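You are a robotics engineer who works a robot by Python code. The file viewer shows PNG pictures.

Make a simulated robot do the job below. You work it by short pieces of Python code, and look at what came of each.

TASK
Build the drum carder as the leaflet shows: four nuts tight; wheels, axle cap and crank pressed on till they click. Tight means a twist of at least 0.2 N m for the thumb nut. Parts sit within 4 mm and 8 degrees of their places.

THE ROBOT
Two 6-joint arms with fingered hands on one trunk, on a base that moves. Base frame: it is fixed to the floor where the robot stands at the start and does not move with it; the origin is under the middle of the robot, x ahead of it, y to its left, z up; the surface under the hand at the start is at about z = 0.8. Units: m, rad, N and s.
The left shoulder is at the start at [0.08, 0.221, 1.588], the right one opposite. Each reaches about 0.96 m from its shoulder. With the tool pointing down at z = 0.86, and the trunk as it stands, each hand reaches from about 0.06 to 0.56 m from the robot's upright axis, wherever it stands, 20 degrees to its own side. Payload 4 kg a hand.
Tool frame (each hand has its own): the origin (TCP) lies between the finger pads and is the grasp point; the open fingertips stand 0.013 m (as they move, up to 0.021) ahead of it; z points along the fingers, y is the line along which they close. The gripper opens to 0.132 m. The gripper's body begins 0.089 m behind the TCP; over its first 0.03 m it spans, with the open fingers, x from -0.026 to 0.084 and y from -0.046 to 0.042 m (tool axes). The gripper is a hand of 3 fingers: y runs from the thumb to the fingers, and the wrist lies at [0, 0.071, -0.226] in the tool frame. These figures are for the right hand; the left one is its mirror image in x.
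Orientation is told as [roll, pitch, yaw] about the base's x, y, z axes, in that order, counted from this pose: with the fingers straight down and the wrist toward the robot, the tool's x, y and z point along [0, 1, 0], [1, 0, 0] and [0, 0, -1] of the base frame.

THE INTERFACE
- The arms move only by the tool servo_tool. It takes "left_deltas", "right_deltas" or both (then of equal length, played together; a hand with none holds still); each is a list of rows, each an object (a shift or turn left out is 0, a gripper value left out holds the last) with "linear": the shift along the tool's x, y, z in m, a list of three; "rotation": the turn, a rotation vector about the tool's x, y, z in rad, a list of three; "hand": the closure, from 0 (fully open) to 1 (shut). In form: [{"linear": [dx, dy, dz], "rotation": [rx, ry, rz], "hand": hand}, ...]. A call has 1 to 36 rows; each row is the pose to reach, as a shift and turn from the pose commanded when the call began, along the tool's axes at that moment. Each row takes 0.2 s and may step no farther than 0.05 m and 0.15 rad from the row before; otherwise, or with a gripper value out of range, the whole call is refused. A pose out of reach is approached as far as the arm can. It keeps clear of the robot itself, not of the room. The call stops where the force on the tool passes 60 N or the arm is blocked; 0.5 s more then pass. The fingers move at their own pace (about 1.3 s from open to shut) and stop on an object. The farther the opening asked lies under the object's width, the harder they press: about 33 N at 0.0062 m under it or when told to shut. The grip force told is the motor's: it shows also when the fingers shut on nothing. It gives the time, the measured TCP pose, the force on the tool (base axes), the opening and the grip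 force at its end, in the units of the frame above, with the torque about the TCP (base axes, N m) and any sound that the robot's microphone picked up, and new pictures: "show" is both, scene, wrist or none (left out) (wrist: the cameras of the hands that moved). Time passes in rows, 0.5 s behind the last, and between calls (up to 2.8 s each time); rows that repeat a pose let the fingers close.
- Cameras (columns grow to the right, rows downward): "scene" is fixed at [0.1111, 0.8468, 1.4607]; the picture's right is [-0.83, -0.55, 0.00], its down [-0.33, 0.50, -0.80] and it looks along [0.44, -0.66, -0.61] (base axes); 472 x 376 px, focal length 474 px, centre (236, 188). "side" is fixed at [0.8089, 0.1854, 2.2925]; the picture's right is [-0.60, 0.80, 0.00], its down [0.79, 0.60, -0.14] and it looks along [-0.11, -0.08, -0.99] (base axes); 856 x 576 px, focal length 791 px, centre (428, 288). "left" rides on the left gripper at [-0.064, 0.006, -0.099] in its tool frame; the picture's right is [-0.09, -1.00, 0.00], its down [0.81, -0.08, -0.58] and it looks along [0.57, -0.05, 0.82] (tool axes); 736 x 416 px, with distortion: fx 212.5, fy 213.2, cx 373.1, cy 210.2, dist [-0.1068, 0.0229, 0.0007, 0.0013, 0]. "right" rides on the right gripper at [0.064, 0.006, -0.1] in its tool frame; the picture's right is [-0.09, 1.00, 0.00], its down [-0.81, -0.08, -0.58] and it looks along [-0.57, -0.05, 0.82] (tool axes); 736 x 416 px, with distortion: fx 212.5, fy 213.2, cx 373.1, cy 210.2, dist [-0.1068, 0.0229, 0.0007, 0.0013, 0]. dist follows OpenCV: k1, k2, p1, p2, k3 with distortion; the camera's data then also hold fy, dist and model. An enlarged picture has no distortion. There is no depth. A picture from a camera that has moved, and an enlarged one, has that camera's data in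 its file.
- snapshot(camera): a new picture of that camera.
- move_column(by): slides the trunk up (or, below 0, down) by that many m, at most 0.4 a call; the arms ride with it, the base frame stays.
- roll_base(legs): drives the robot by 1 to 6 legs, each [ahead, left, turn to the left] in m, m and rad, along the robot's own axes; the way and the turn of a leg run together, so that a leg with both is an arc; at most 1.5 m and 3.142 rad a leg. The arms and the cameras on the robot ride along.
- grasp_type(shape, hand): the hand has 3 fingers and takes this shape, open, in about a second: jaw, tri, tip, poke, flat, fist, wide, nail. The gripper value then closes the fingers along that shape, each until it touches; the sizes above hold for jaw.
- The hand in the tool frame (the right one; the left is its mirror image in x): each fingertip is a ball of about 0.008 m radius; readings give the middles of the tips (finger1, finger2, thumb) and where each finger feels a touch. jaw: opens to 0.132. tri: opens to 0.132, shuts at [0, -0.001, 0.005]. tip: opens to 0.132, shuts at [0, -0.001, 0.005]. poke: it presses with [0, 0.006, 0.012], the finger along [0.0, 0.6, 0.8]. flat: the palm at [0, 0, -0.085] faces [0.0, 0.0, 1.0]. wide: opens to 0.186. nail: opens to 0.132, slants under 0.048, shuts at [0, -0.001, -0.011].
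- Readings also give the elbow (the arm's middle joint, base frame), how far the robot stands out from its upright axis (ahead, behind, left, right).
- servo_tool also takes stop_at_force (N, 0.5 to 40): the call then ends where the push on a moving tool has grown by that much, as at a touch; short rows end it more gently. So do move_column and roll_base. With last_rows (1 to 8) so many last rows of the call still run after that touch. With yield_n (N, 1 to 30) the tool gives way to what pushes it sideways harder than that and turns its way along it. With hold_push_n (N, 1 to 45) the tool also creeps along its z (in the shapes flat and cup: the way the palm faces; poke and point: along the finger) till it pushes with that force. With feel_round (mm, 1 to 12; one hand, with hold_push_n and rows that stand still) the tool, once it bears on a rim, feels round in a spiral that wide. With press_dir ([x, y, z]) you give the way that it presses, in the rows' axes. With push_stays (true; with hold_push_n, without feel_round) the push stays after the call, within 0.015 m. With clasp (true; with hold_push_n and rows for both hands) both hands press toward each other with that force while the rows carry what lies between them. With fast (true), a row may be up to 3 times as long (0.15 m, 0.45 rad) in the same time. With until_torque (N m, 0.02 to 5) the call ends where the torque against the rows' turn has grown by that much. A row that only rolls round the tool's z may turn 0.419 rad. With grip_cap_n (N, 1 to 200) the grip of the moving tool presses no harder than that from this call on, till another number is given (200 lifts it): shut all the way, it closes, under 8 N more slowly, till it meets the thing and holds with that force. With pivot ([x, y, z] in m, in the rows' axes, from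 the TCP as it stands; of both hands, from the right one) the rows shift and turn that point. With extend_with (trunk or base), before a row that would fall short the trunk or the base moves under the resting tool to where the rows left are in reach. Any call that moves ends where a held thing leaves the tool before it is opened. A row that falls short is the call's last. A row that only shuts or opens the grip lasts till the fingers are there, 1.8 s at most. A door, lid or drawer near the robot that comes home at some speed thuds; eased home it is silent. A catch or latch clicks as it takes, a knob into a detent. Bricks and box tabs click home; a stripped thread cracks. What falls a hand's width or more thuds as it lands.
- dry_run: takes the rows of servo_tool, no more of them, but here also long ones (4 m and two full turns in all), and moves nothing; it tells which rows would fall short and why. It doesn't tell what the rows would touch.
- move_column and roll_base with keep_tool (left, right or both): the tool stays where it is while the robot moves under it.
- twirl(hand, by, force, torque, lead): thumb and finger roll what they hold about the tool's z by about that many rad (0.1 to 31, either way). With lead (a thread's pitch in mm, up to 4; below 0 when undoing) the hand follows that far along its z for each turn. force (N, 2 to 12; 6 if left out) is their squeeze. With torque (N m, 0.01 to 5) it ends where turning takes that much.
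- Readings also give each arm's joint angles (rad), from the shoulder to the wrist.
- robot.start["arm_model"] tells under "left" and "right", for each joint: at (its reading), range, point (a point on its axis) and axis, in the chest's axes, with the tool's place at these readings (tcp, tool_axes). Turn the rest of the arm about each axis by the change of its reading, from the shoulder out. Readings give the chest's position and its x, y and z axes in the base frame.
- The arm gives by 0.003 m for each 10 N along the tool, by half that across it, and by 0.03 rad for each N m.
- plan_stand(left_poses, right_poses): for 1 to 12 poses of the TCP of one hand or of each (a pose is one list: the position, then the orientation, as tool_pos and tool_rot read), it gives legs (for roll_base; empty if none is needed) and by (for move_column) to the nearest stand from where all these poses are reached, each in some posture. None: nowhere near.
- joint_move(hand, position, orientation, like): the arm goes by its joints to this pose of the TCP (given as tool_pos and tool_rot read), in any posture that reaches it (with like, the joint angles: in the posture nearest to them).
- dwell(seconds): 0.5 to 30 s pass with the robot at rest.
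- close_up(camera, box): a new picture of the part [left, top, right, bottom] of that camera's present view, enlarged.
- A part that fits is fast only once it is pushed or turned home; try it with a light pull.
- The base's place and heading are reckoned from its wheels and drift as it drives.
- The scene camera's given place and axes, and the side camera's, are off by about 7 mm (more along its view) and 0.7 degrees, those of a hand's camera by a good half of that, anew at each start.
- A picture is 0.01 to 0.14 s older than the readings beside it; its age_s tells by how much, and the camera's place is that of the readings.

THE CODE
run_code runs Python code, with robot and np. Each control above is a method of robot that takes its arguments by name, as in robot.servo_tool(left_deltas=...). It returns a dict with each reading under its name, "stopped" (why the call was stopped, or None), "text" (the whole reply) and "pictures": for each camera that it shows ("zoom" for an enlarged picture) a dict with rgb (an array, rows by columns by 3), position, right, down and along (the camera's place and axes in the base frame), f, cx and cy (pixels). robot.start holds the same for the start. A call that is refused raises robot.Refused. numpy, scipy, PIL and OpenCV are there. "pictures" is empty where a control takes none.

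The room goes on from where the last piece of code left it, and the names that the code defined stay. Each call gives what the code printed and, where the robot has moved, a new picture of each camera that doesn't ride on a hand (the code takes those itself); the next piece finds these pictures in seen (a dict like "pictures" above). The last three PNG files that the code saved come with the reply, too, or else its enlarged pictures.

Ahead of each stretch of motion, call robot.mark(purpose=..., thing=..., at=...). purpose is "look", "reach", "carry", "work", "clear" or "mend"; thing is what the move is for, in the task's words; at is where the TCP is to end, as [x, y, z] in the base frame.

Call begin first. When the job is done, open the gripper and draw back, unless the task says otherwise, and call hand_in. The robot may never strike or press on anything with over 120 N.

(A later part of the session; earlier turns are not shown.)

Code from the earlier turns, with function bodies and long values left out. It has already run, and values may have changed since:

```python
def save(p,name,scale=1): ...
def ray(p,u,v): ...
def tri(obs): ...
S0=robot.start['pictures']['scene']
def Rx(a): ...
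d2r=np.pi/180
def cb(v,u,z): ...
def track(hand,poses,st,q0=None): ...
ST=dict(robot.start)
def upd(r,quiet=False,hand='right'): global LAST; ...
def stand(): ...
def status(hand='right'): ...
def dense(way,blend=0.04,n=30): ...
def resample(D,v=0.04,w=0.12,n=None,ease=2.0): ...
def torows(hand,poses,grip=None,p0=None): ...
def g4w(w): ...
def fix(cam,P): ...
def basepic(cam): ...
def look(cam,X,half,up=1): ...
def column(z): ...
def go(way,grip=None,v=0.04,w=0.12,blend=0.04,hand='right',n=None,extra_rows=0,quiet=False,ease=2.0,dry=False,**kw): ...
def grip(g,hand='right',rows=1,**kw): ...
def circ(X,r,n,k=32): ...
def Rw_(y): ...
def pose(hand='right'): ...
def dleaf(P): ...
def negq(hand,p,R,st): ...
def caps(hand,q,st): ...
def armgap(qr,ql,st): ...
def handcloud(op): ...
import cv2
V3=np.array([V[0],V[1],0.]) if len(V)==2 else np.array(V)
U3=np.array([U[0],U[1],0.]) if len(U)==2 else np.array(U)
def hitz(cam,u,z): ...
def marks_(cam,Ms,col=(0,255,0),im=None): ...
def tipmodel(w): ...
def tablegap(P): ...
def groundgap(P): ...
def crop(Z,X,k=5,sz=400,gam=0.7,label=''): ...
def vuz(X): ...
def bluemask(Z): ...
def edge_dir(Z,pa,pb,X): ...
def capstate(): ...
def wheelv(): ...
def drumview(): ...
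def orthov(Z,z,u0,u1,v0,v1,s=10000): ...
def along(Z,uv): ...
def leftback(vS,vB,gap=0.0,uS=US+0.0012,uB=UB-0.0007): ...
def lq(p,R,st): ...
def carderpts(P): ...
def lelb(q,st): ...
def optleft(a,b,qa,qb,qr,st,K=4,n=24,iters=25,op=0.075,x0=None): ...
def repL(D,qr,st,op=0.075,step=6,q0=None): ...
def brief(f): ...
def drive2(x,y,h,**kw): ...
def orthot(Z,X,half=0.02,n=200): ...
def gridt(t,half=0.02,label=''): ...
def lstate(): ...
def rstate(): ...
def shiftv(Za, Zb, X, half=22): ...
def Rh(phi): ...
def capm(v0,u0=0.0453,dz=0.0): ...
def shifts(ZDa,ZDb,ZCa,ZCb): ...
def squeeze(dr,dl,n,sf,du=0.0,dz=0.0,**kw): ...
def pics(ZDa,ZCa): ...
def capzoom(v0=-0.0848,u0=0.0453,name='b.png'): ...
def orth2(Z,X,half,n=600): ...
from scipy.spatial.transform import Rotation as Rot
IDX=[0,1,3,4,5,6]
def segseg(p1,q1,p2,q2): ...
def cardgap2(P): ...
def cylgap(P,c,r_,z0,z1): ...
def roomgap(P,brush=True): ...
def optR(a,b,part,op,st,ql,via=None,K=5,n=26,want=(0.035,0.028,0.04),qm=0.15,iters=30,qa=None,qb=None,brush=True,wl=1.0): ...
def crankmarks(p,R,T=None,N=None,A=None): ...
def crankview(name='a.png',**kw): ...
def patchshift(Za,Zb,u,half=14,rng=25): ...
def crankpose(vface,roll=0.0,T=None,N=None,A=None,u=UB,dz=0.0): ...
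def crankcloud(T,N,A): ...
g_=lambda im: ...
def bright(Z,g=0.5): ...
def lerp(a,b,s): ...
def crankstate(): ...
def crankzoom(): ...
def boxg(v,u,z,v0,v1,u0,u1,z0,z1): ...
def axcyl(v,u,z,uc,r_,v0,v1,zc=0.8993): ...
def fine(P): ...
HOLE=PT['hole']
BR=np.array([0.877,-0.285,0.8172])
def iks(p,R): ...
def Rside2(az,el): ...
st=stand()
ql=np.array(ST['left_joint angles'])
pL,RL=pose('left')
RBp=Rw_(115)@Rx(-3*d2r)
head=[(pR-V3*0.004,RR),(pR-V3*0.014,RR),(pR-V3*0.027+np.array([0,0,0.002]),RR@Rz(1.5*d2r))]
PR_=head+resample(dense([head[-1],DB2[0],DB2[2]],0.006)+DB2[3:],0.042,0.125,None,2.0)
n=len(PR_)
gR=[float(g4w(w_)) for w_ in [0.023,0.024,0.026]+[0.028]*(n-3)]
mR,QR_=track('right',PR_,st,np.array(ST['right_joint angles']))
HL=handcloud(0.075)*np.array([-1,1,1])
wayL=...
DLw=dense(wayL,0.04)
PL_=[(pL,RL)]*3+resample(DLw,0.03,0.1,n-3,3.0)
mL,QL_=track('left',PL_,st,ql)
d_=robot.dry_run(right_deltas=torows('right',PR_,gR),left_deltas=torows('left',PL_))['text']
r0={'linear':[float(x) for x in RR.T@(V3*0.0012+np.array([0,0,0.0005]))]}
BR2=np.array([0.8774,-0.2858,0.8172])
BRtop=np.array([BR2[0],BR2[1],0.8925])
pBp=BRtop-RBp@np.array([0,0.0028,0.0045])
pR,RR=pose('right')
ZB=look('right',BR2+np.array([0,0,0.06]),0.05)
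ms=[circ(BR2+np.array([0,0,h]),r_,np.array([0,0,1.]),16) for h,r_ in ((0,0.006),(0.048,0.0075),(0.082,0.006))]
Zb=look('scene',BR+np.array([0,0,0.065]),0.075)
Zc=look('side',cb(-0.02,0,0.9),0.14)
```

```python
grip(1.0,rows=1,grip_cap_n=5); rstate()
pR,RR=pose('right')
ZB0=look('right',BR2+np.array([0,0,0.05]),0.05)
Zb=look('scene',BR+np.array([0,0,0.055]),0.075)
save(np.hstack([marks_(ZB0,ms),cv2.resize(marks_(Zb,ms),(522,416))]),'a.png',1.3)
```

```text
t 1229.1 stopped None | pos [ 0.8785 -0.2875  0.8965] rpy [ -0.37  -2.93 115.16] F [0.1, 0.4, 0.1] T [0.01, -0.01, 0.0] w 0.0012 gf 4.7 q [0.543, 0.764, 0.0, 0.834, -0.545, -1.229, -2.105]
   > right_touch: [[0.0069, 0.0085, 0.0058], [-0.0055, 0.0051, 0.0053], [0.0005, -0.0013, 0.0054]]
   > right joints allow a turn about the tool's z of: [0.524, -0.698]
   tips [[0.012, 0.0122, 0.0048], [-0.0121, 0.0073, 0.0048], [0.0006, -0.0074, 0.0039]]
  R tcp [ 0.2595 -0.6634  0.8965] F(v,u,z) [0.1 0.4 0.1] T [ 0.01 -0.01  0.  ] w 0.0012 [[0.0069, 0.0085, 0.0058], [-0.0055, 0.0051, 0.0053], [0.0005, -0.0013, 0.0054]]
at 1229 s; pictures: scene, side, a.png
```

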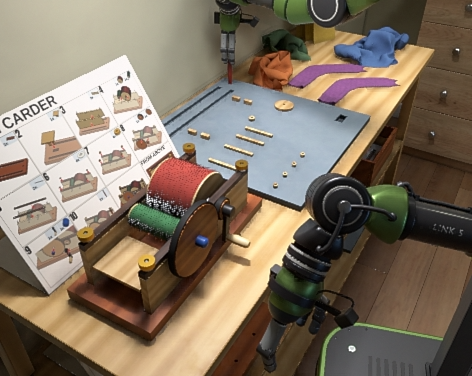

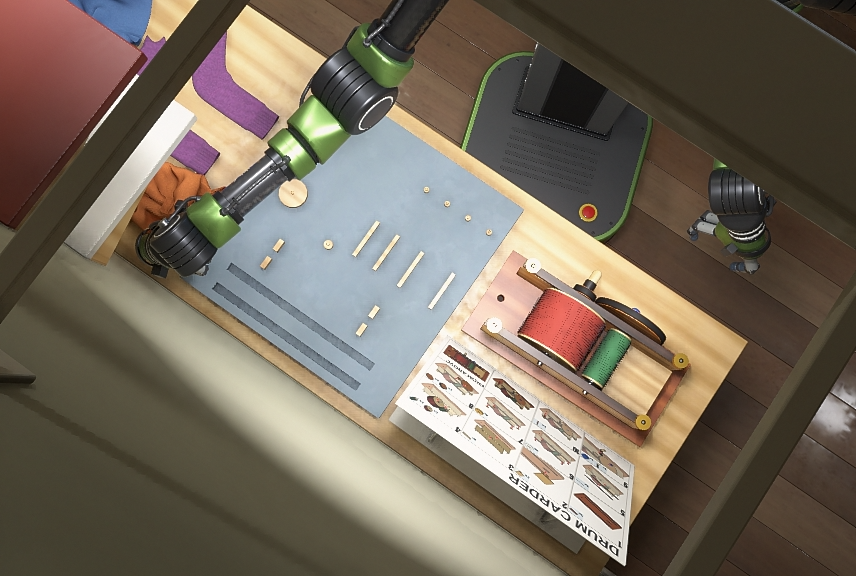

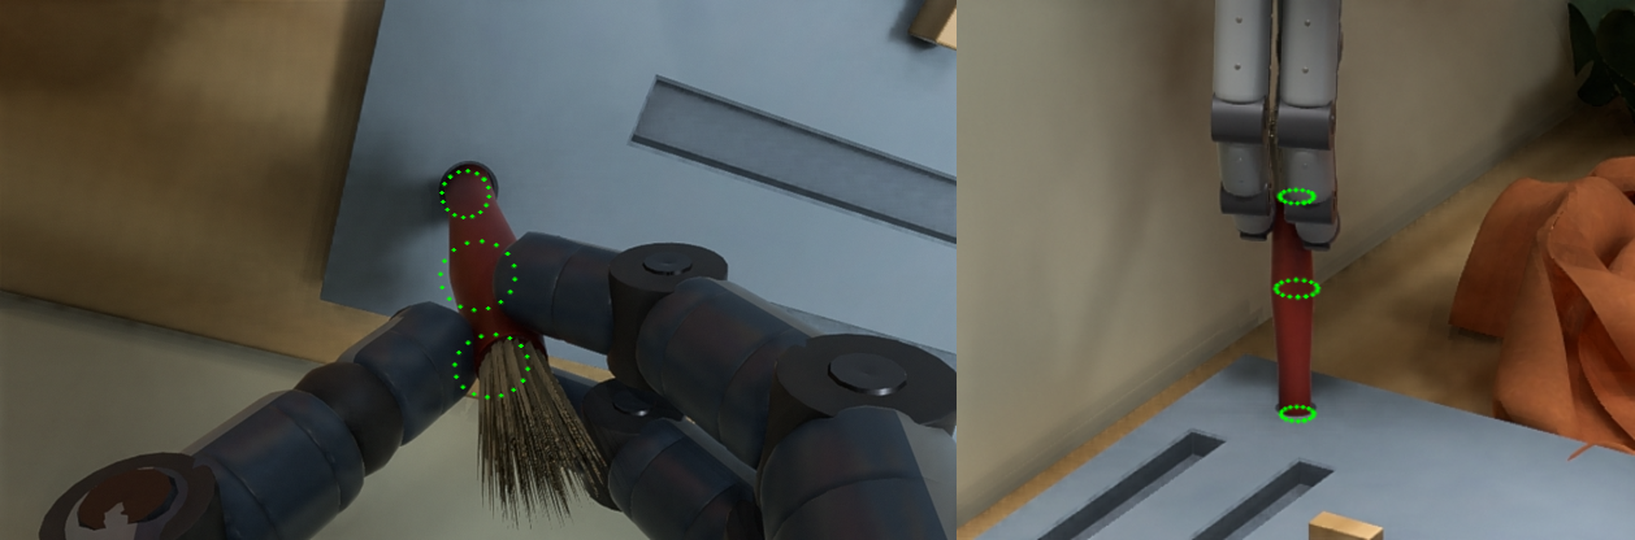

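```python
brief(column)
robot.mark(purpose='carry',thing='brush',at=[float(HOLE[0]),float(HOLE[1]),0.905])
upd(robot.move_column(by=0.07)); rstate(); print(stand(),ST['right_fingertips'])
pR,RR=pose('right')
ZB1=look('right',pR+np.array([0,0,-0.035]),0.05)
Zb=look('scene',pR+np.array([0,0,-0.05]),0.075)
save(np.hstack([ZB1['rgb'],cv2.resize(Zb['rgb'],(522,416))]),'a.png',1.3)
```

```text
column (z) 
   upd + NULL robot .move_column + NULL|self float + NULL z ST 'chest position' [] 2 [] - call1 ('by',) call_kw call1 =>r; print + NULL 'chest' ST 'chest position' [] call2 r return_value
t 1230.7 stopped None | pos [ 0.8805 -0.2886  0.9657] rpy [ -0.2   -3.01 115.23] F [0.5, -0.1, -0.9] T [0.02, 0.0, 0.0] w 0.001 gf 4.9 q [0.543, 0.768, 0.0, 0.829, -0.545, -1.227, -2.103]
   > right_touch: [[0.0073, 0.0081, 0.0048], [-0.0043, 0.0067, 0.0049], [0.0016, -0.0009, 0.0052]]
  R tcp [ 0.2613 -0.6646  0.9657] F(v,u,z) [ 0.5 -0.1 -0.9] T [ 0.02 -0.    0.  ] w 0.001 [[0.0073, 0.0081, 0.0048], [-0.0043, 0.0067, 0.0049], [0.0016, -0.0009, 0.0052]]
(np.float64(0.08189853743585071), np.float64(0.06396916989208522), np.float64(0.3628933324273231), 1.4692) [[0.012, 0.0122, 0.0048], [-0.0121, 0.0073, 0.0048], [0.0006, -0.0074, 0.0039]]
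at 1231 s; pictures: scene, side, a.png
```

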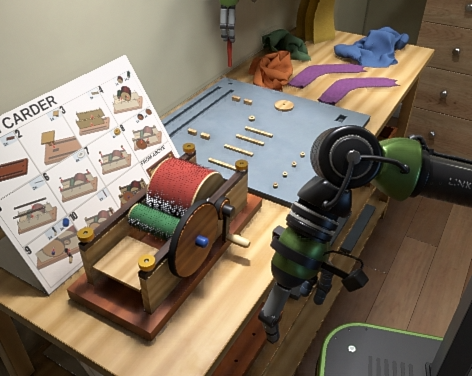

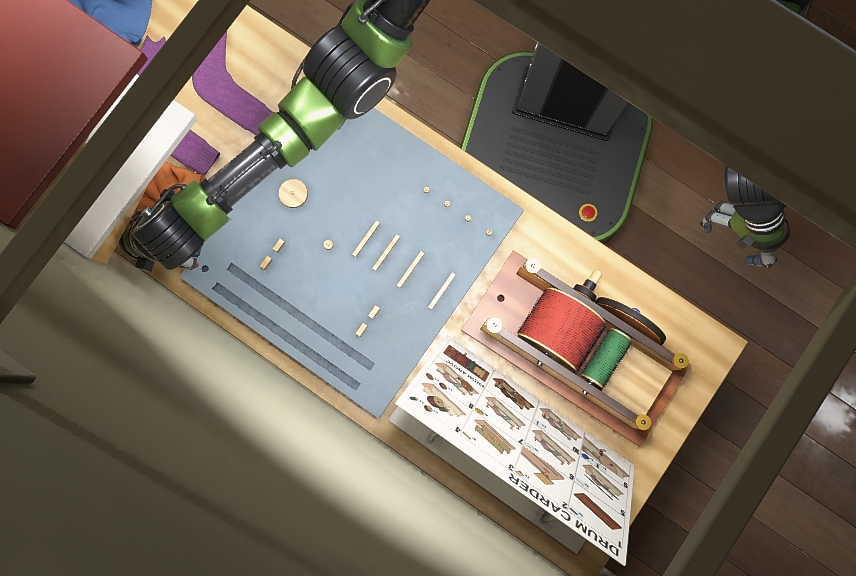

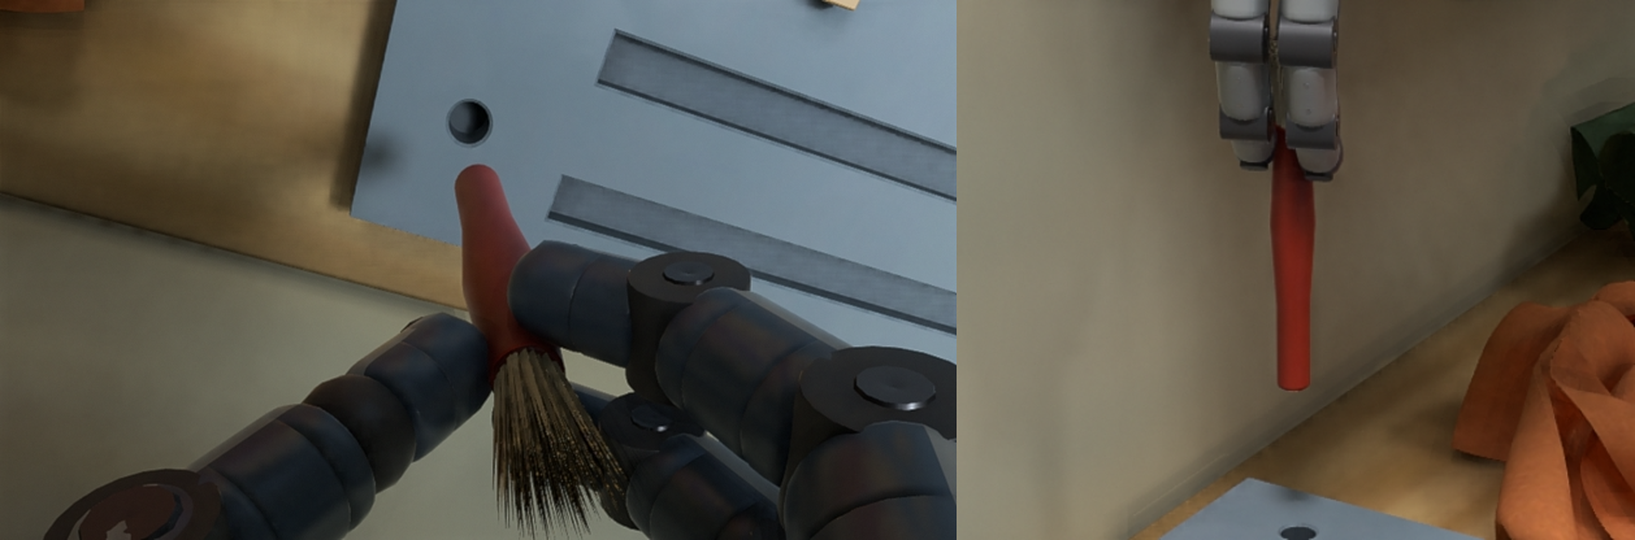

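```python
Xg=pR+np.array([0,0,-0.092])
Zr=look('right',Xg,0.012); Zs=look('scene',Xg,0.015); Zd=look('side',Xg,0.015)
Cs=[]
for Z in (Zr,Zs,Zd):
    k=14000*((Xg-Z['position'])@Z['along'])/Z['f']; Cs.append(crop(Z,Xg,k,500,0.7))
save(np.hstack([marks_(C,[circ(Xg,0.006,np.array([0,0,1.]),24)]) for C in Cs]),'a.png',1)
```

```text
at 1231 s; pictures: a.png
```

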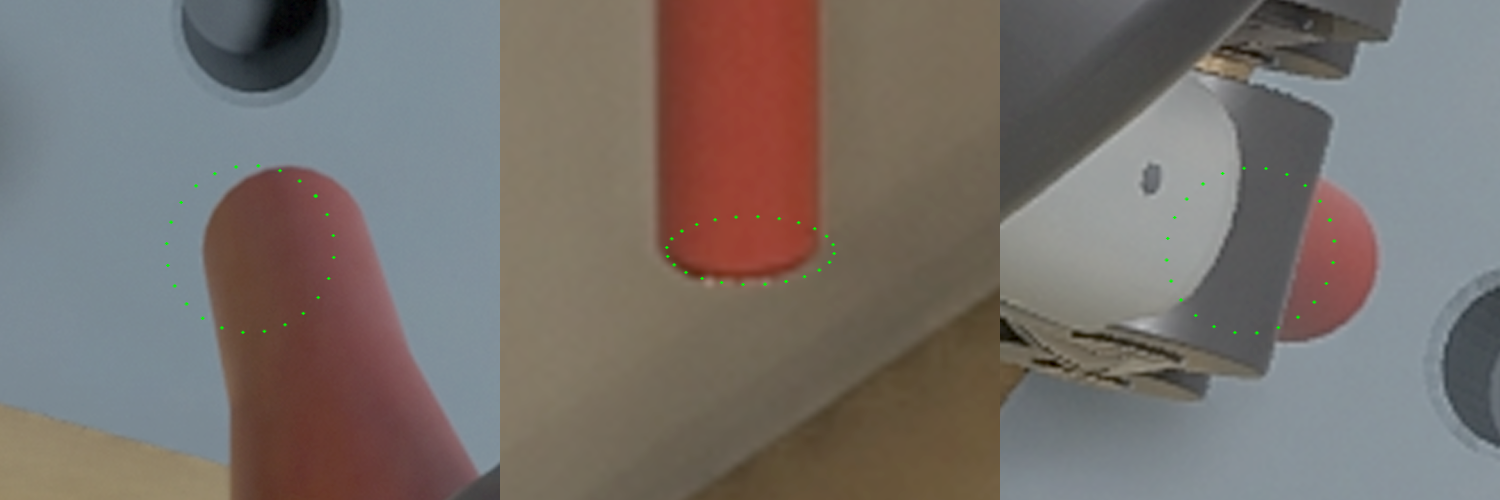

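```python
Xb,res=tri([(Cs[0],287,249),(Cs[1],238,247),(Cs[2],295,259)]); print(Xb,res)
d_=ray(Cs[0],287,249); o_=np.array(Cs[0]['position']); Xb=o_+d_*((Xb-o_)@d_)/(d_@d_)
brB=RR.T@(Xb-pR); brG=np.array([0.0009,0.0055,0.0047]); brN=(brB-brG)/np.linalg.norm(brB-brG); print(brB,brN,RR@brN)
print('socket depth',0.8172-(Xb[2]-(0.9657-0.8965)))
def brushpose(zb,yaw=129,xy=None,lean=0.0):
    R0=Rw_(yaw); n0=R0@brN; ax=np.cross(n0,[0,0,-1.]); R=Rot.from_rotvec(ax/np.linalg.norm(ax)*np.arcsin(np.linalg.norm(ax))).as_matrix()@R0
    R=R@Rx(lean*d2r)
    xy=HOLE[:2] if xy is None else xy
    return np.array([xy[0],xy[1],zb])-R@brB,R
st=stand()
TM2=tipmodel(0.002); TM14=tipmodel(0.012)
for yaw in (120,124,128,132,136):
    o=[]
    for zb in (0.8116,0.8166,0.83):
        p_,R_=brushpose(zb,yaw); o.append([round(float((fine(p_+TM[:,:3]@R_.T)-TM[:,3]).min())*1e3,1) for TM in (TM2,TM14)]+[round(float(negq('right',p_,R_,st)[1]),2)])
    print(yaw,p_.round(4),o)
```

```text
[ 0.87922565 -0.28572961  0.87487824] [0.0005444270666440507, 0.0003963868622832137, 0.0005740730595545845]
[ 0.00046836 -0.00216436  0.09088865] [-0.00498833 -0.08857476  0.99605704] [ 0.0231208  -0.02904146 -0.99931077]
socket depth 0.01161223746487261
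120 [0.5875 0.1862 0.9207] [[6.5, 4.2, 0.14], [8.8, 6.6, 0.13], [16.1, 13.6, 0.1]]
124 [0.5878 0.1864 0.9207] [[7.0, 4.8, 0.18], [9.3, 7.2, 0.16], [15.5, 13.8, 0.13]]
128 [0.5881 0.1867 0.9207] [[7.6, 5.5, 0.21], [9.6, 7.9, 0.2], [13.7, 12.4, 0.17]]
132 [0.5884 0.1871 0.9207] [[5.6, 4.9, 0.25], [7.3, 6.7, 0.24], [12.2, 10.4, 0.21]]
136 [0.5886 0.1874 0.9207] [[3.3, 2.3, 0.29], [5.3, 4.4, 0.27], [10.8, 8.7, 0.24]]
at 1231 s; pictures: none, as the robot has not moved
```

```python
pH,RH=brushpose(0.8246+0.010,128)
way=[(pR,RR),(np.array([0.70,-0.06,0.968]),lerp((pR,RR),(pH,RH),0.6)[1]),(pH-U3*0.075+V3*0.008+np.array([0,0,0.026]),RH),(pH-U3*0.012+np.array([0,0,0.008]),RH),(pH,RH)]
DD=dense(way,0.05); P_=resample(DD,0.036,0.1,None,3.0); print(len(P_))
m,Q=track('right',P_,st,np.array(ST['right_joint angles'])); ql=np.array(ST['left_joint angles']); print(m)
HC=handcloud(0.004); bp=np.array([brB,brG])
ok=True
for i,(p,R) in enumerate(P_):
    P=p+HC@R.T; c=caps('right',Q[i],st); arm=np.array([c['fore'][0]+(c['fore'][1]-c['fore'][0])*s for s in (0,0.5,1)])
    g=(float((fine(p+TM2[:,:3]@R.T)-TM2[:,3]).min()),float(dleaf(P).min()),float(min(fine(p+bp@R.T).min(),groundgap(p+bp@R.T).min())),float(dleaf(arm).min()-0.07),armgap(Q[i],ql,st)[0])
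    if i%2==0 or i==len(P_)-1: print(i,p.round(3),np.round(g,3))
    ok&=(g[0]>0.008 and g[1]>0.02 and g[2]>0.008 and g[3]>0.02 and g[4]>0.03)
rows=torows('right',P_); d_=robot.dry_run(right_deltas=rows)['text']; print(d_[:60],ok)
if ok and d_.startswith('every row'):
    upd(robot.servo_tool(right_deltas=rows)); rstate(); print(ST['right_fingertips'])
    pR,RR=pose('right'); print('err',((pR-pH)*1e3).round(1))
    Zr=look('right',HOLE+np.array([0,0,0.005]),0.02)
    save(marks_(Zr,[circ(HOLE,0.0065,np.array([0,0,1.]),24),circ(pR+RR@brB,0.0059,RR@brN,24)]),'a.png',1.8)
    save(fix('right',basepic('right'))['rgb'],'b.png',1.6)
```

```text
20
0.14690620691925127
0 [ 0.877 -0.284  0.966] [0.468 0.384 0.058 0.341 0.301]
2 [ 0.849 -0.249  0.966] [0.428 0.346 0.058 0.31  0.301]
4 [ 0.808 -0.197  0.967] [0.37  0.292 0.059 0.269 0.301]
6 [ 0.766 -0.144  0.967] [0.308 0.244 0.059 0.237 0.301]
8 [ 0.725 -0.091  0.968] [0.248 0.204 0.047 0.217 0.301]
10 [ 0.687 -0.036  0.965] [0.189 0.176 0.045 0.206 0.301]
12 [0.653 0.022 0.96 ] [0.132 0.147 0.039 0.204 0.3  ]
14 [0.62  0.08  0.954] [0.085 0.135 0.034 0.216 0.276]
16 [0.596 0.141 0.943] [0.043 0.135 0.03  0.228 0.222]
18 [0.588 0.182 0.928] [0.017 0.124 0.013 0.225 0.193]
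19 [0.588 0.187 0.925] [0.015 0.123 0.01  0.223 0.19 ]
every row is in reach
right fingertips at the last pose, as  True
t 1236.0 stopped None | pos [0.5889 0.1871 0.9243] rpy [  0.22  -4.98 127.81] F [0.6, -0.4, -0.1] T [0.01, -0.01, 0.05] w 0.0004 gf 3.9 q [-0.461, 0.262, 0.0, 1.536, -0.632, -1.848, -1.578]
   > right_touch: [[0.0055, 0.0075, 0.0057], [-0.0061, 0.0066, 0.005], [0.0, -0.001, 0.005]]
   > right joints allow a turn about the tool's z of: [0.175, -1.396]
  R tcp [ 0.0047 -0.1692  0.9243] F(v,u,z) [ 0.6 -0.4 -0.1] T [ 0.01 -0.01  0.05] w 0.0004 [[0.0055, 0.0075, 0.0057], [-0.0061, 0.0066, 0.005], [0.0, -0.001, 0.005]]
[[0.0122, 0.0114, 0.0049], [-0.0124, 0.0082, 0.0057], [-0.0002, -0.0093, 0.0038]]
err [ 0.8  0.3 -1. ]
at 1236 s; pictures: scene, side, a.png, b.png
```

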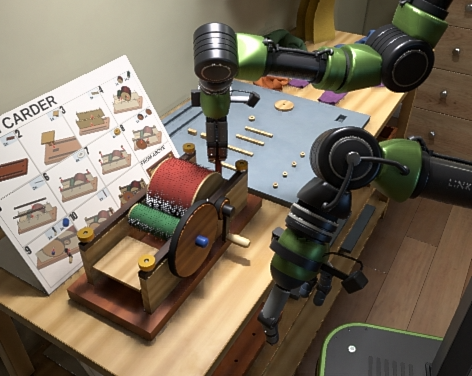

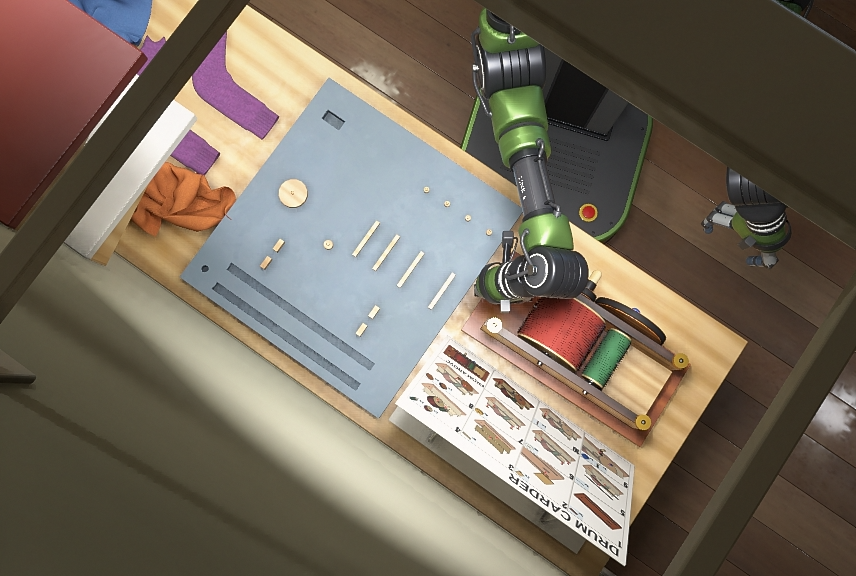

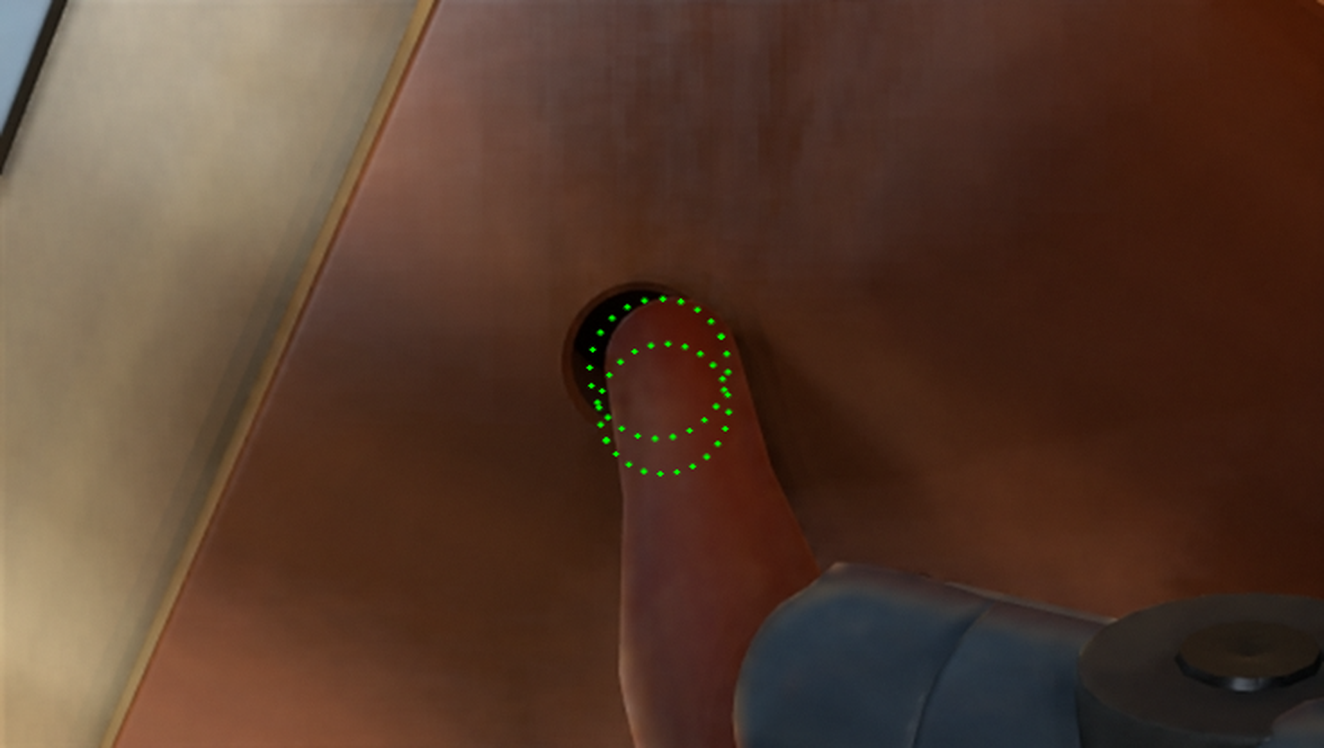

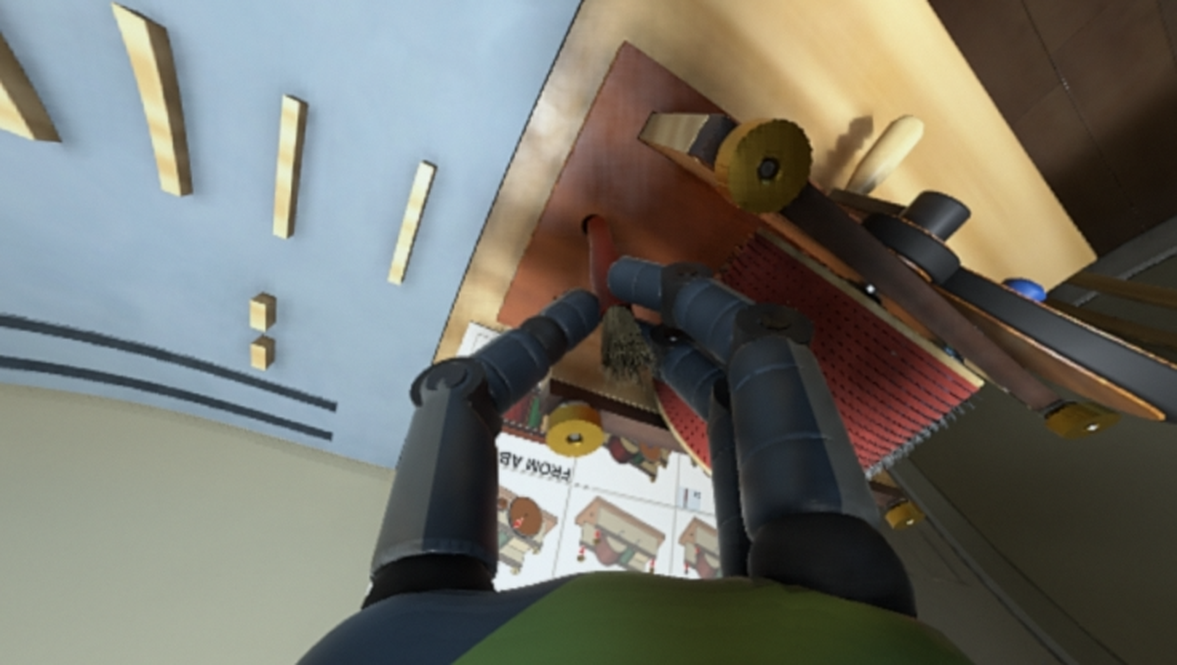

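```python
ZB2=look('right',pR+np.array([0,0,-0.035]),0.05)
Zs=look('scene',pR+np.array([0,0,-0.025]),0.05)
top=pR+RR@(brB-brN*0.0936); belly=pR+RR@(brB-brN*0.0596)
ms=[circ(pR+RR@brB,0.0059,RR@brN,24),circ(top,0.006,RR@brN,16),circ(belly,0.0075,RR@brN,16)]
save(np.vstack([bright(ZB1,0.7)['rgb'],marks_(bright(ZB2,0.7),ms)]),'a.png',1.4)
save(marks_(bright(Zs,0.6),ms),'b.png',2.4)
Zl=look('left',pR+np.array([0,0,-0.03]),0.08); save(marks_(bright(Zl,0.6),ms),'c.png',1.4)
```

```text
at 1236 s; pictures: a.png, b.png, c.png
```

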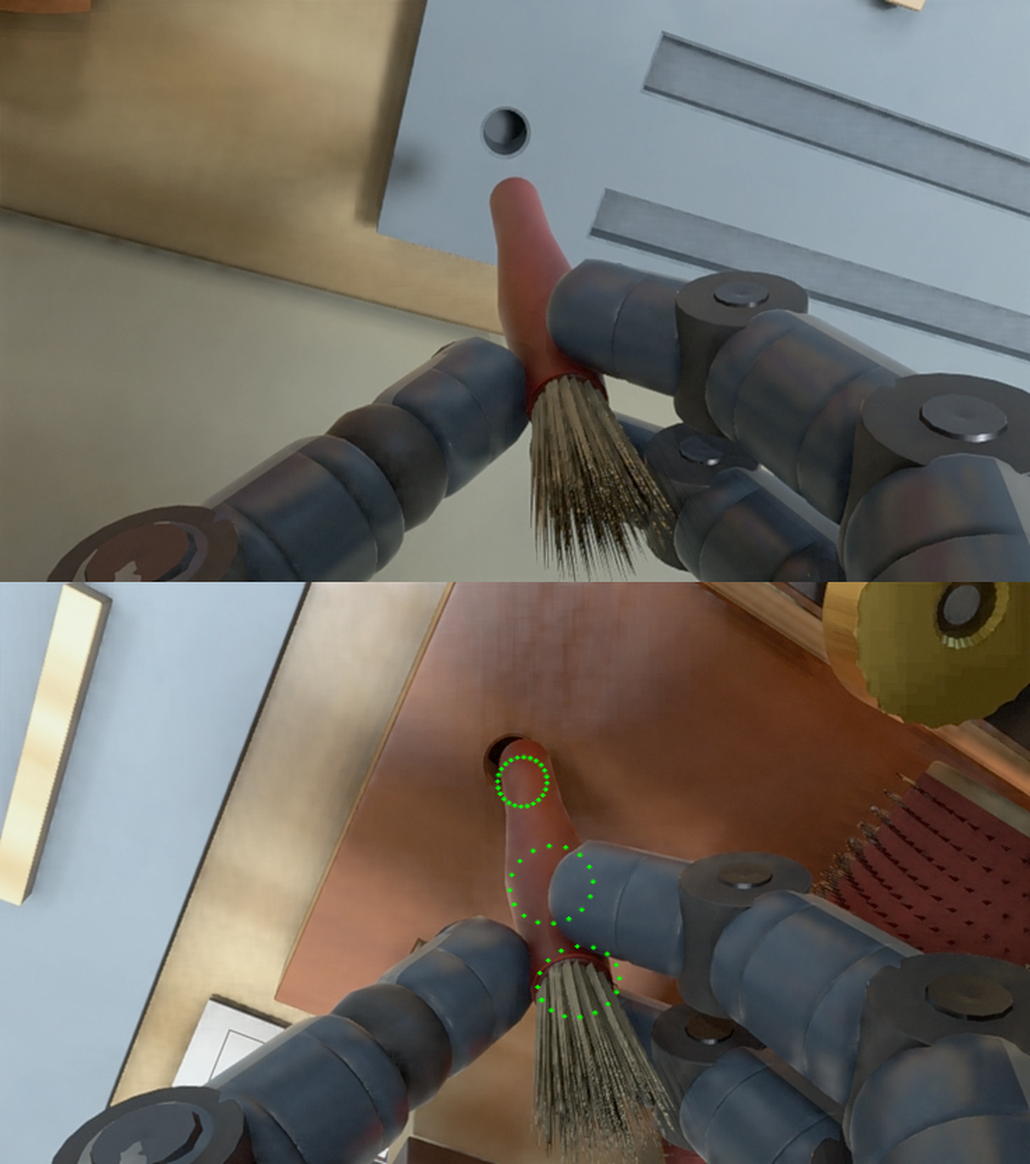

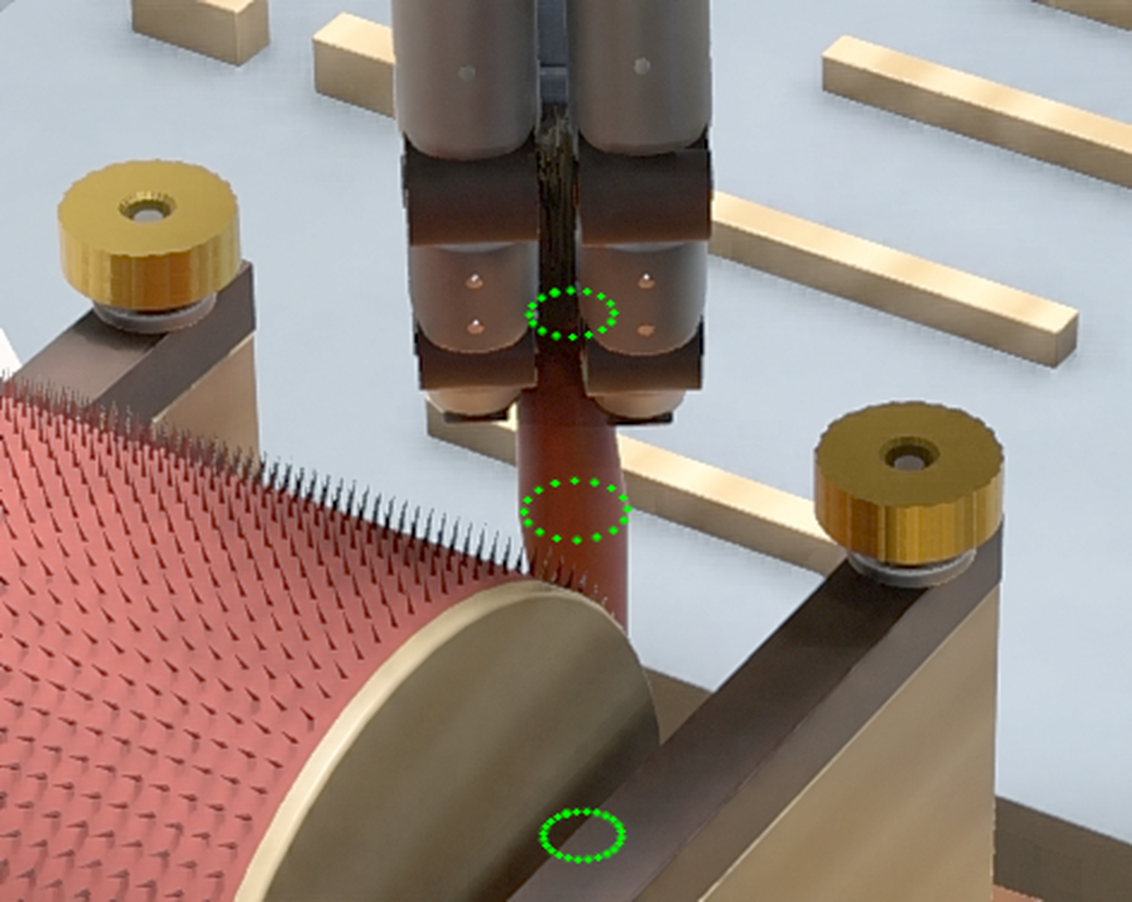

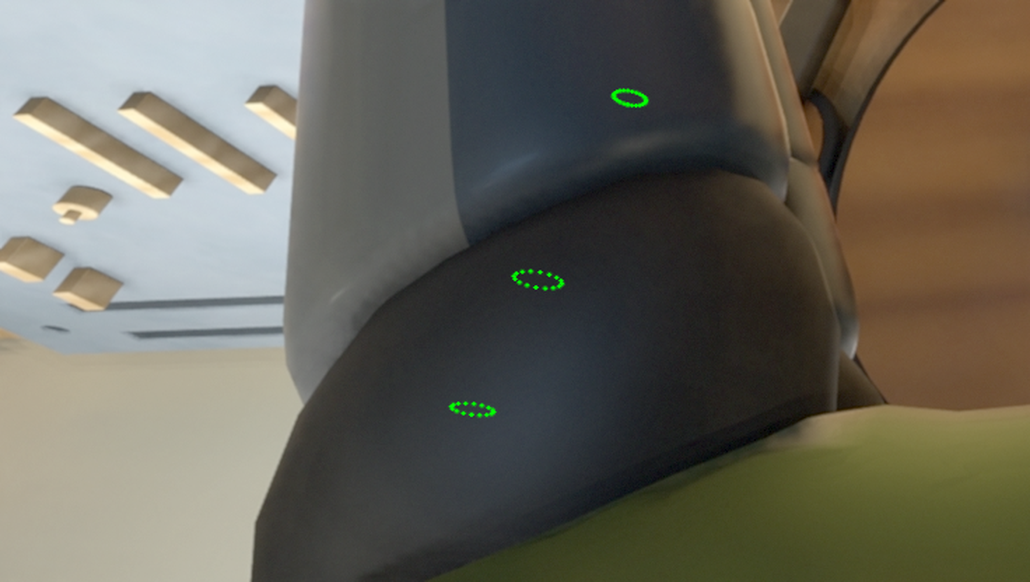

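```python
Lb=np.linalg.norm(brB-brG); brG=np.array([-0.0003,0.0046,0.0049])
d_=np.array(ray(Zr,672/1.8,362/1.8)); d_/=np.linalg.norm(d_); o_=np.array(Zr['position']); Gw=pR+RR@brG
b_=(Gw-o_)@d_; t_=b_+np.sqrt(b_**2-(np.linalg.norm(Gw-o_)**2-Lb**2)); Xb=o_+d_*t_
brB=RR.T@(Xb-pR); brN=(brB-brG)/np.linalg.norm(brB-brG); print(Xb,brB,brN)
H2=hitz(Zr,np.array([638,357])/1.8,0.8246); print(H2,H2-HOLE)
for yaw in (122,125,128,131):
    o=[]
    for zb in (0.8126,0.8166,0.828):
        p_,R_=brushpose(zb,yaw,H2); o.append([round(float((fine(p_+TM[:,:3]@R_.T)-TM[:,3]).min())*1e3,1) for TM in (TM2,TM14)]+[round(float(negq('right',p_,R_,st)[1]),2)])
    print(yaw,p_.round(4),o)
```

```text
[0.58075876 0.18948963 0.83350485] [ 0.00457229 -0.0010171   0.09110975] [ 0.05630761 -0.0649152   0.99630089]
[0.58379057 0.18858649 0.8246    ] [ 3.47749000e-05 -2.23277996e-03 -9.71926463e-05]
122 [0.5859 0.1841 0.9191] [[7.5, 6.9, 0.18], [8.6, 8.6, 0.17], [12.4, 11.5, 0.15]]
125 [0.5861 0.1842 0.9191] [[5.4, 5.1, 0.21], [6.6, 6.4, 0.2], [11.0, 9.7, 0.17]]
128 [0.5864 0.1844 0.9191] [[3.4, 2.9, 0.24], [4.7, 4.3, 0.23], [9.8, 8.1, 0.2]]
131 [0.5866 0.1845 0.9191] [[1.5, 0.7, 0.27], [3.0, 2.4, 0.26], [8.6, 6.6, 0.23]]
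at 1236 s; pictures: none, as the robot has not moved
```

```python
pH,RH=brushpose(0.8246+0.004,124,H2)
rows=torows('right',[lerp((pR,RR),(pH,RH),s) for s in (0.15,0.45,0.75,0.93,1,1)])
upd(robot.servo_tool(right_deltas=rows)); rstate(); print(ST['right_fingertips'])
pR,RR=pose('right'); print('err',((pR-pH)*1e3).round(1),'end',(pR+RR@brB).round(4),(RR@brN).round(3))
Zr=look('right',H2+np.array([0,0,0.002]),0.012)
save(marks_(bright(Zr,0.65),[circ(H2,0.0072,np.array([0,0,1.]),24),circ(pR+RR@brB,0.0059,RR@brN,24)]),'a.png',1.8)
```

```text
t 1237.2 stopped None | pos [0.5858 0.1849 0.9214] rpy [ -2.95  -3.65 124.21] F [-0.3, -0.3, -0.4] T [-0.01, 0.03, 0.0] w 0.0004 gf 3.7 q [-0.475, 0.229, 0.0, 1.566, -0.656, -1.847, -1.484]
   > right_touch: [[0.0059, 0.0074, 0.0051], [-0.0058, 0.0068, 0.005], [0.0, -0.0008, 0.0049]]
   > right joints allow a turn about the tool's z of: [0.175, -1.571]
  R tcp [ 0.0015 -0.1712  0.9214] F(v,u,z) [-0.3 -0.3 -0.4] T [-0.01  0.03  0.  ] w 0.0004 [[0.0059, 0.0074, 0.0051], [-0.0058, 0.0068, 0.005], [0.0, -0.0008, 0.0049]]
[[0.0122, 0.0114, 0.0049], [-0.0124, 0.0082, 0.0057], [-0.0002, -0.0093, 0.0038]]
err [-0.3  0.7  1.7] end [0.5832 0.1889 0.8302] [-0.003 -0.004 -1.   ]
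at 1237 s; pictures: scene, side, a.png
```

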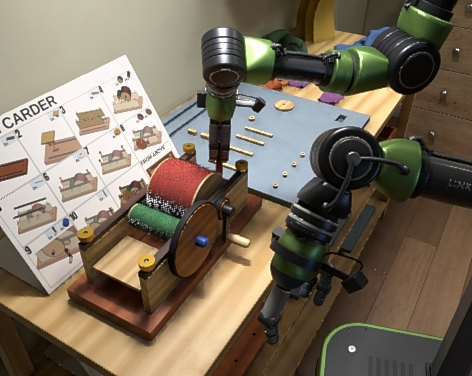

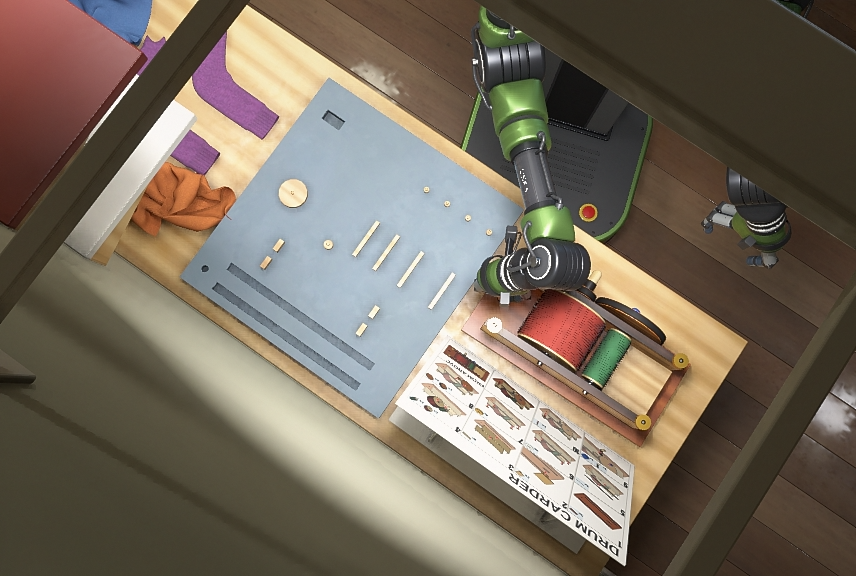

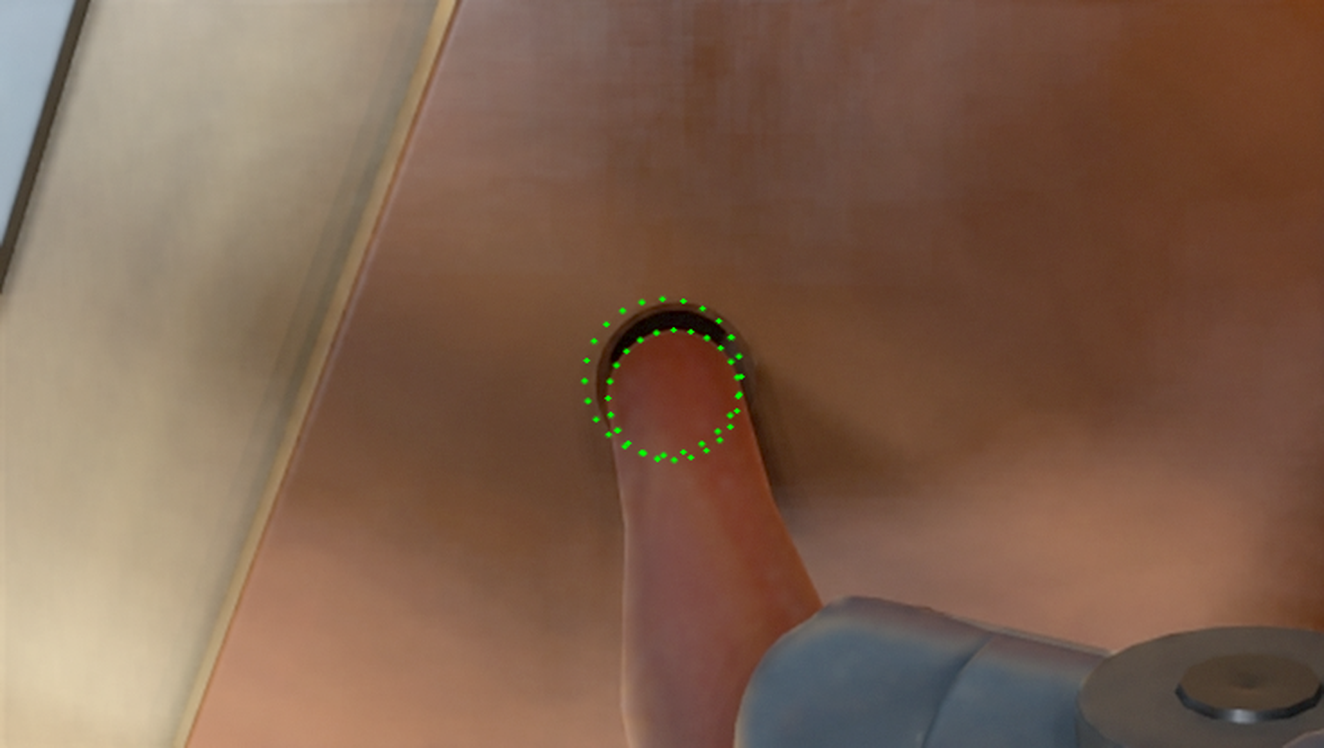

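```python
H3=hitz(Zr,np.array([674,379])/1.8,0.8246); E=pR+RR@brB; dxy=np.array([*(H3-E)[:2],0]); print(H3,dxy*1e3)
zs=np.r_[0.001,0.0025,np.arange(0.004,0.0195,0.0016)]
rows=[{'linear':[float(x) for x in RR.T@(dxy*min(1,(i+1)/2)+np.array([0,0,-s]))]} for i,s in enumerate(zs)]
upd(robot.servo_tool(right_deltas=rows,stop_at_force=2.0)); rstate(); print(ST['right_fingertips'])
pR,RR=pose('right'); print('end',(pR+RR@brB).round(4))
Zr2=look('right',H2+np.array([0,0,0.03]),0.04)
ms=[circ(H3,0.0072,np.array([0,0,1.]),24),circ(pR+RR@brB,0.0059,RR@brN,24),circ(pR+RR@(brB-brN*0.0925),0.006,RR@brN,16)]
Zs=look('scene',pR+np.array([0,0,0.0]),0.05)
save(np.hstack([marks_(bright(Zr2,0.65),ms),cv2.resize(bright(Zs,0.65)['rgb'],(522,416))]),'a.png',1.3)
```

```text
[0.58337078 0.18955247 0.8246    ] [0.19163139 0.62446856 0.        ]
t 1240.0 stopped None | pos [0.5863 0.1863 0.903 ] rpy [ -2.95  -3.7  124.32] F [0.9, -0.3, 0.1] T [0.02, 0.0, 0.01] w 0.0004 gf 3.9 q [-0.475, 0.225, 0.0, 1.515, -0.646, -1.805, -1.449]
   > right_touch: [[0.0062, 0.0085, 0.0051], [-0.0061, 0.006, 0.0053], [-0.0002, -0.0012, 0.0055]]
   > right joints allow a turn about the tool's z of: [0.349, -1.571]
  R tcp [ 0.0021 -0.1698  0.903 ] F(v,u,z) [ 0.9 -0.3  0.1] T [ 0.02 -0.    0.01] w 0.0004 [[0.0062, 0.0085, 0.0051], [-0.0061, 0.006, 0.0053], [-0.0002, -0.0012, 0.0055]]
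[[0.0122, 0.0114, 0.0049], [-0.0124, 0.0082, 0.0057], [-0.0002, -0.0093, 0.0038]]
end [0.5837 0.1904 0.8119]
at 1240 s; pictures: scene, side, a.png
```

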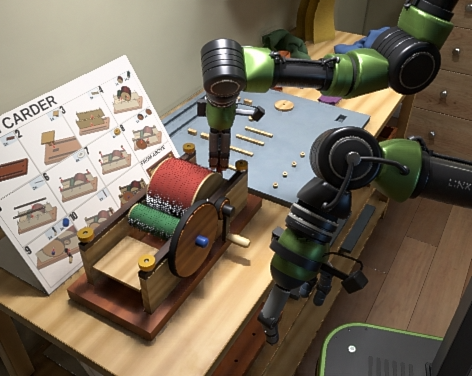

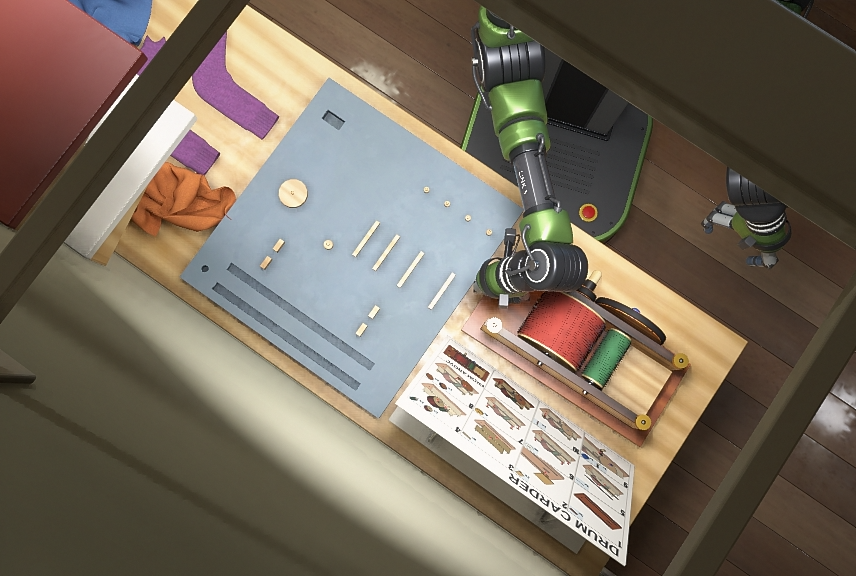

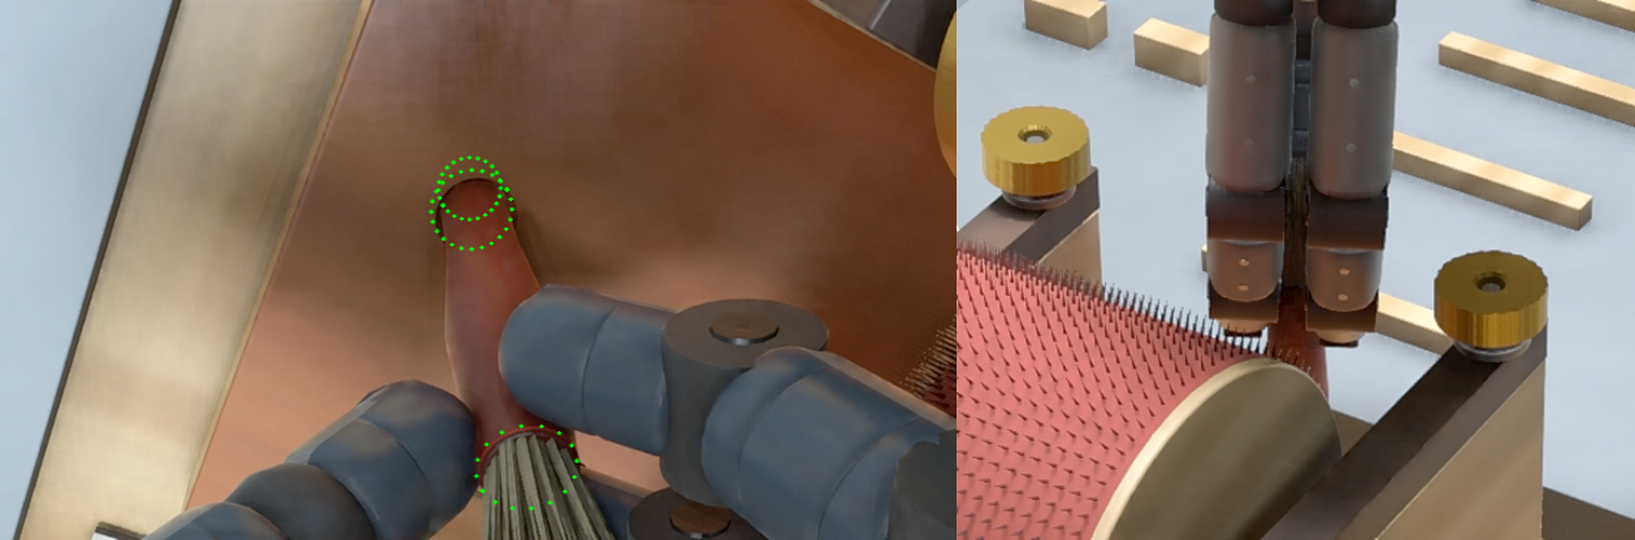

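```python
print([round(float((fine(pR-np.array([0,0,s])+TM[:,:3]@RR.T)-TM[:,3]).min())*1e3,1) for s in (0,0.004) for TM in (TM2,TM14)])
rows=[{'linear':[float(x) for x in RR.T@np.array([0,0,-s])]} for s in np.arange(0.0008,0.0041,0.0008)]
upd(robot.servo_tool(right_deltas=rows,stop_at_force=1.5)); rstate(); print(ST['right_fingertips'])
pR,RR=pose('right'); print('end',(pR+RR@brB).round(4))
Zr3=look('right',H2+np.array([0,0,0.03]),0.04)
ms=[circ(H3,0.0072,np.array([0,0,1.]),24),circ(pR+RR@brB,0.0059,RR@brN,24),circ(pR+RR@(brB-brN*0.0925),0.006,RR@brN,16)]
save(marks_(bright(Zr3,0.65),ms),'a.png',1.3)
```

```text
[7.2, 5.1, 5.7, 3.4]
t 1241.3 stopped None | pos [0.5872 0.1864 0.899 ] rpy [ -3.01  -3.75 124.18] F [0.3, 0.2, 0.4] T [-0.02, -0.02, 0.02] w 0.0004 gf 3.6 q [-0.475, 0.225, 0.0, 1.506, -0.646, -1.796, -1.443]
   > right_touch: [[0.0063, 0.0086, 0.0052], [-0.0059, 0.0061, 0.0054], [0.0, -0.0011, 0.0043]]
   > right joints allow a turn about the tool's z of: [0.349, -1.571]
  R tcp [ 0.003  -0.1698  0.899 ] F(v,u,z) [0.3 0.2 0.4] T [-0.02 -0.02  0.02] w 0.0004 [[0.0063, 0.0086, 0.0052], [-0.0059, 0.0061, 0.0054], [0.0, -0.0011, 0.0043]]
[[0.0122, 0.0114, 0.0049], [-0.0124, 0.0082, 0.0057], [-0.0006, -0.0081, 0.0041]]
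end [0.5846 0.1906 0.8079]
at 1241 s; pictures: scene, side, a.png
```

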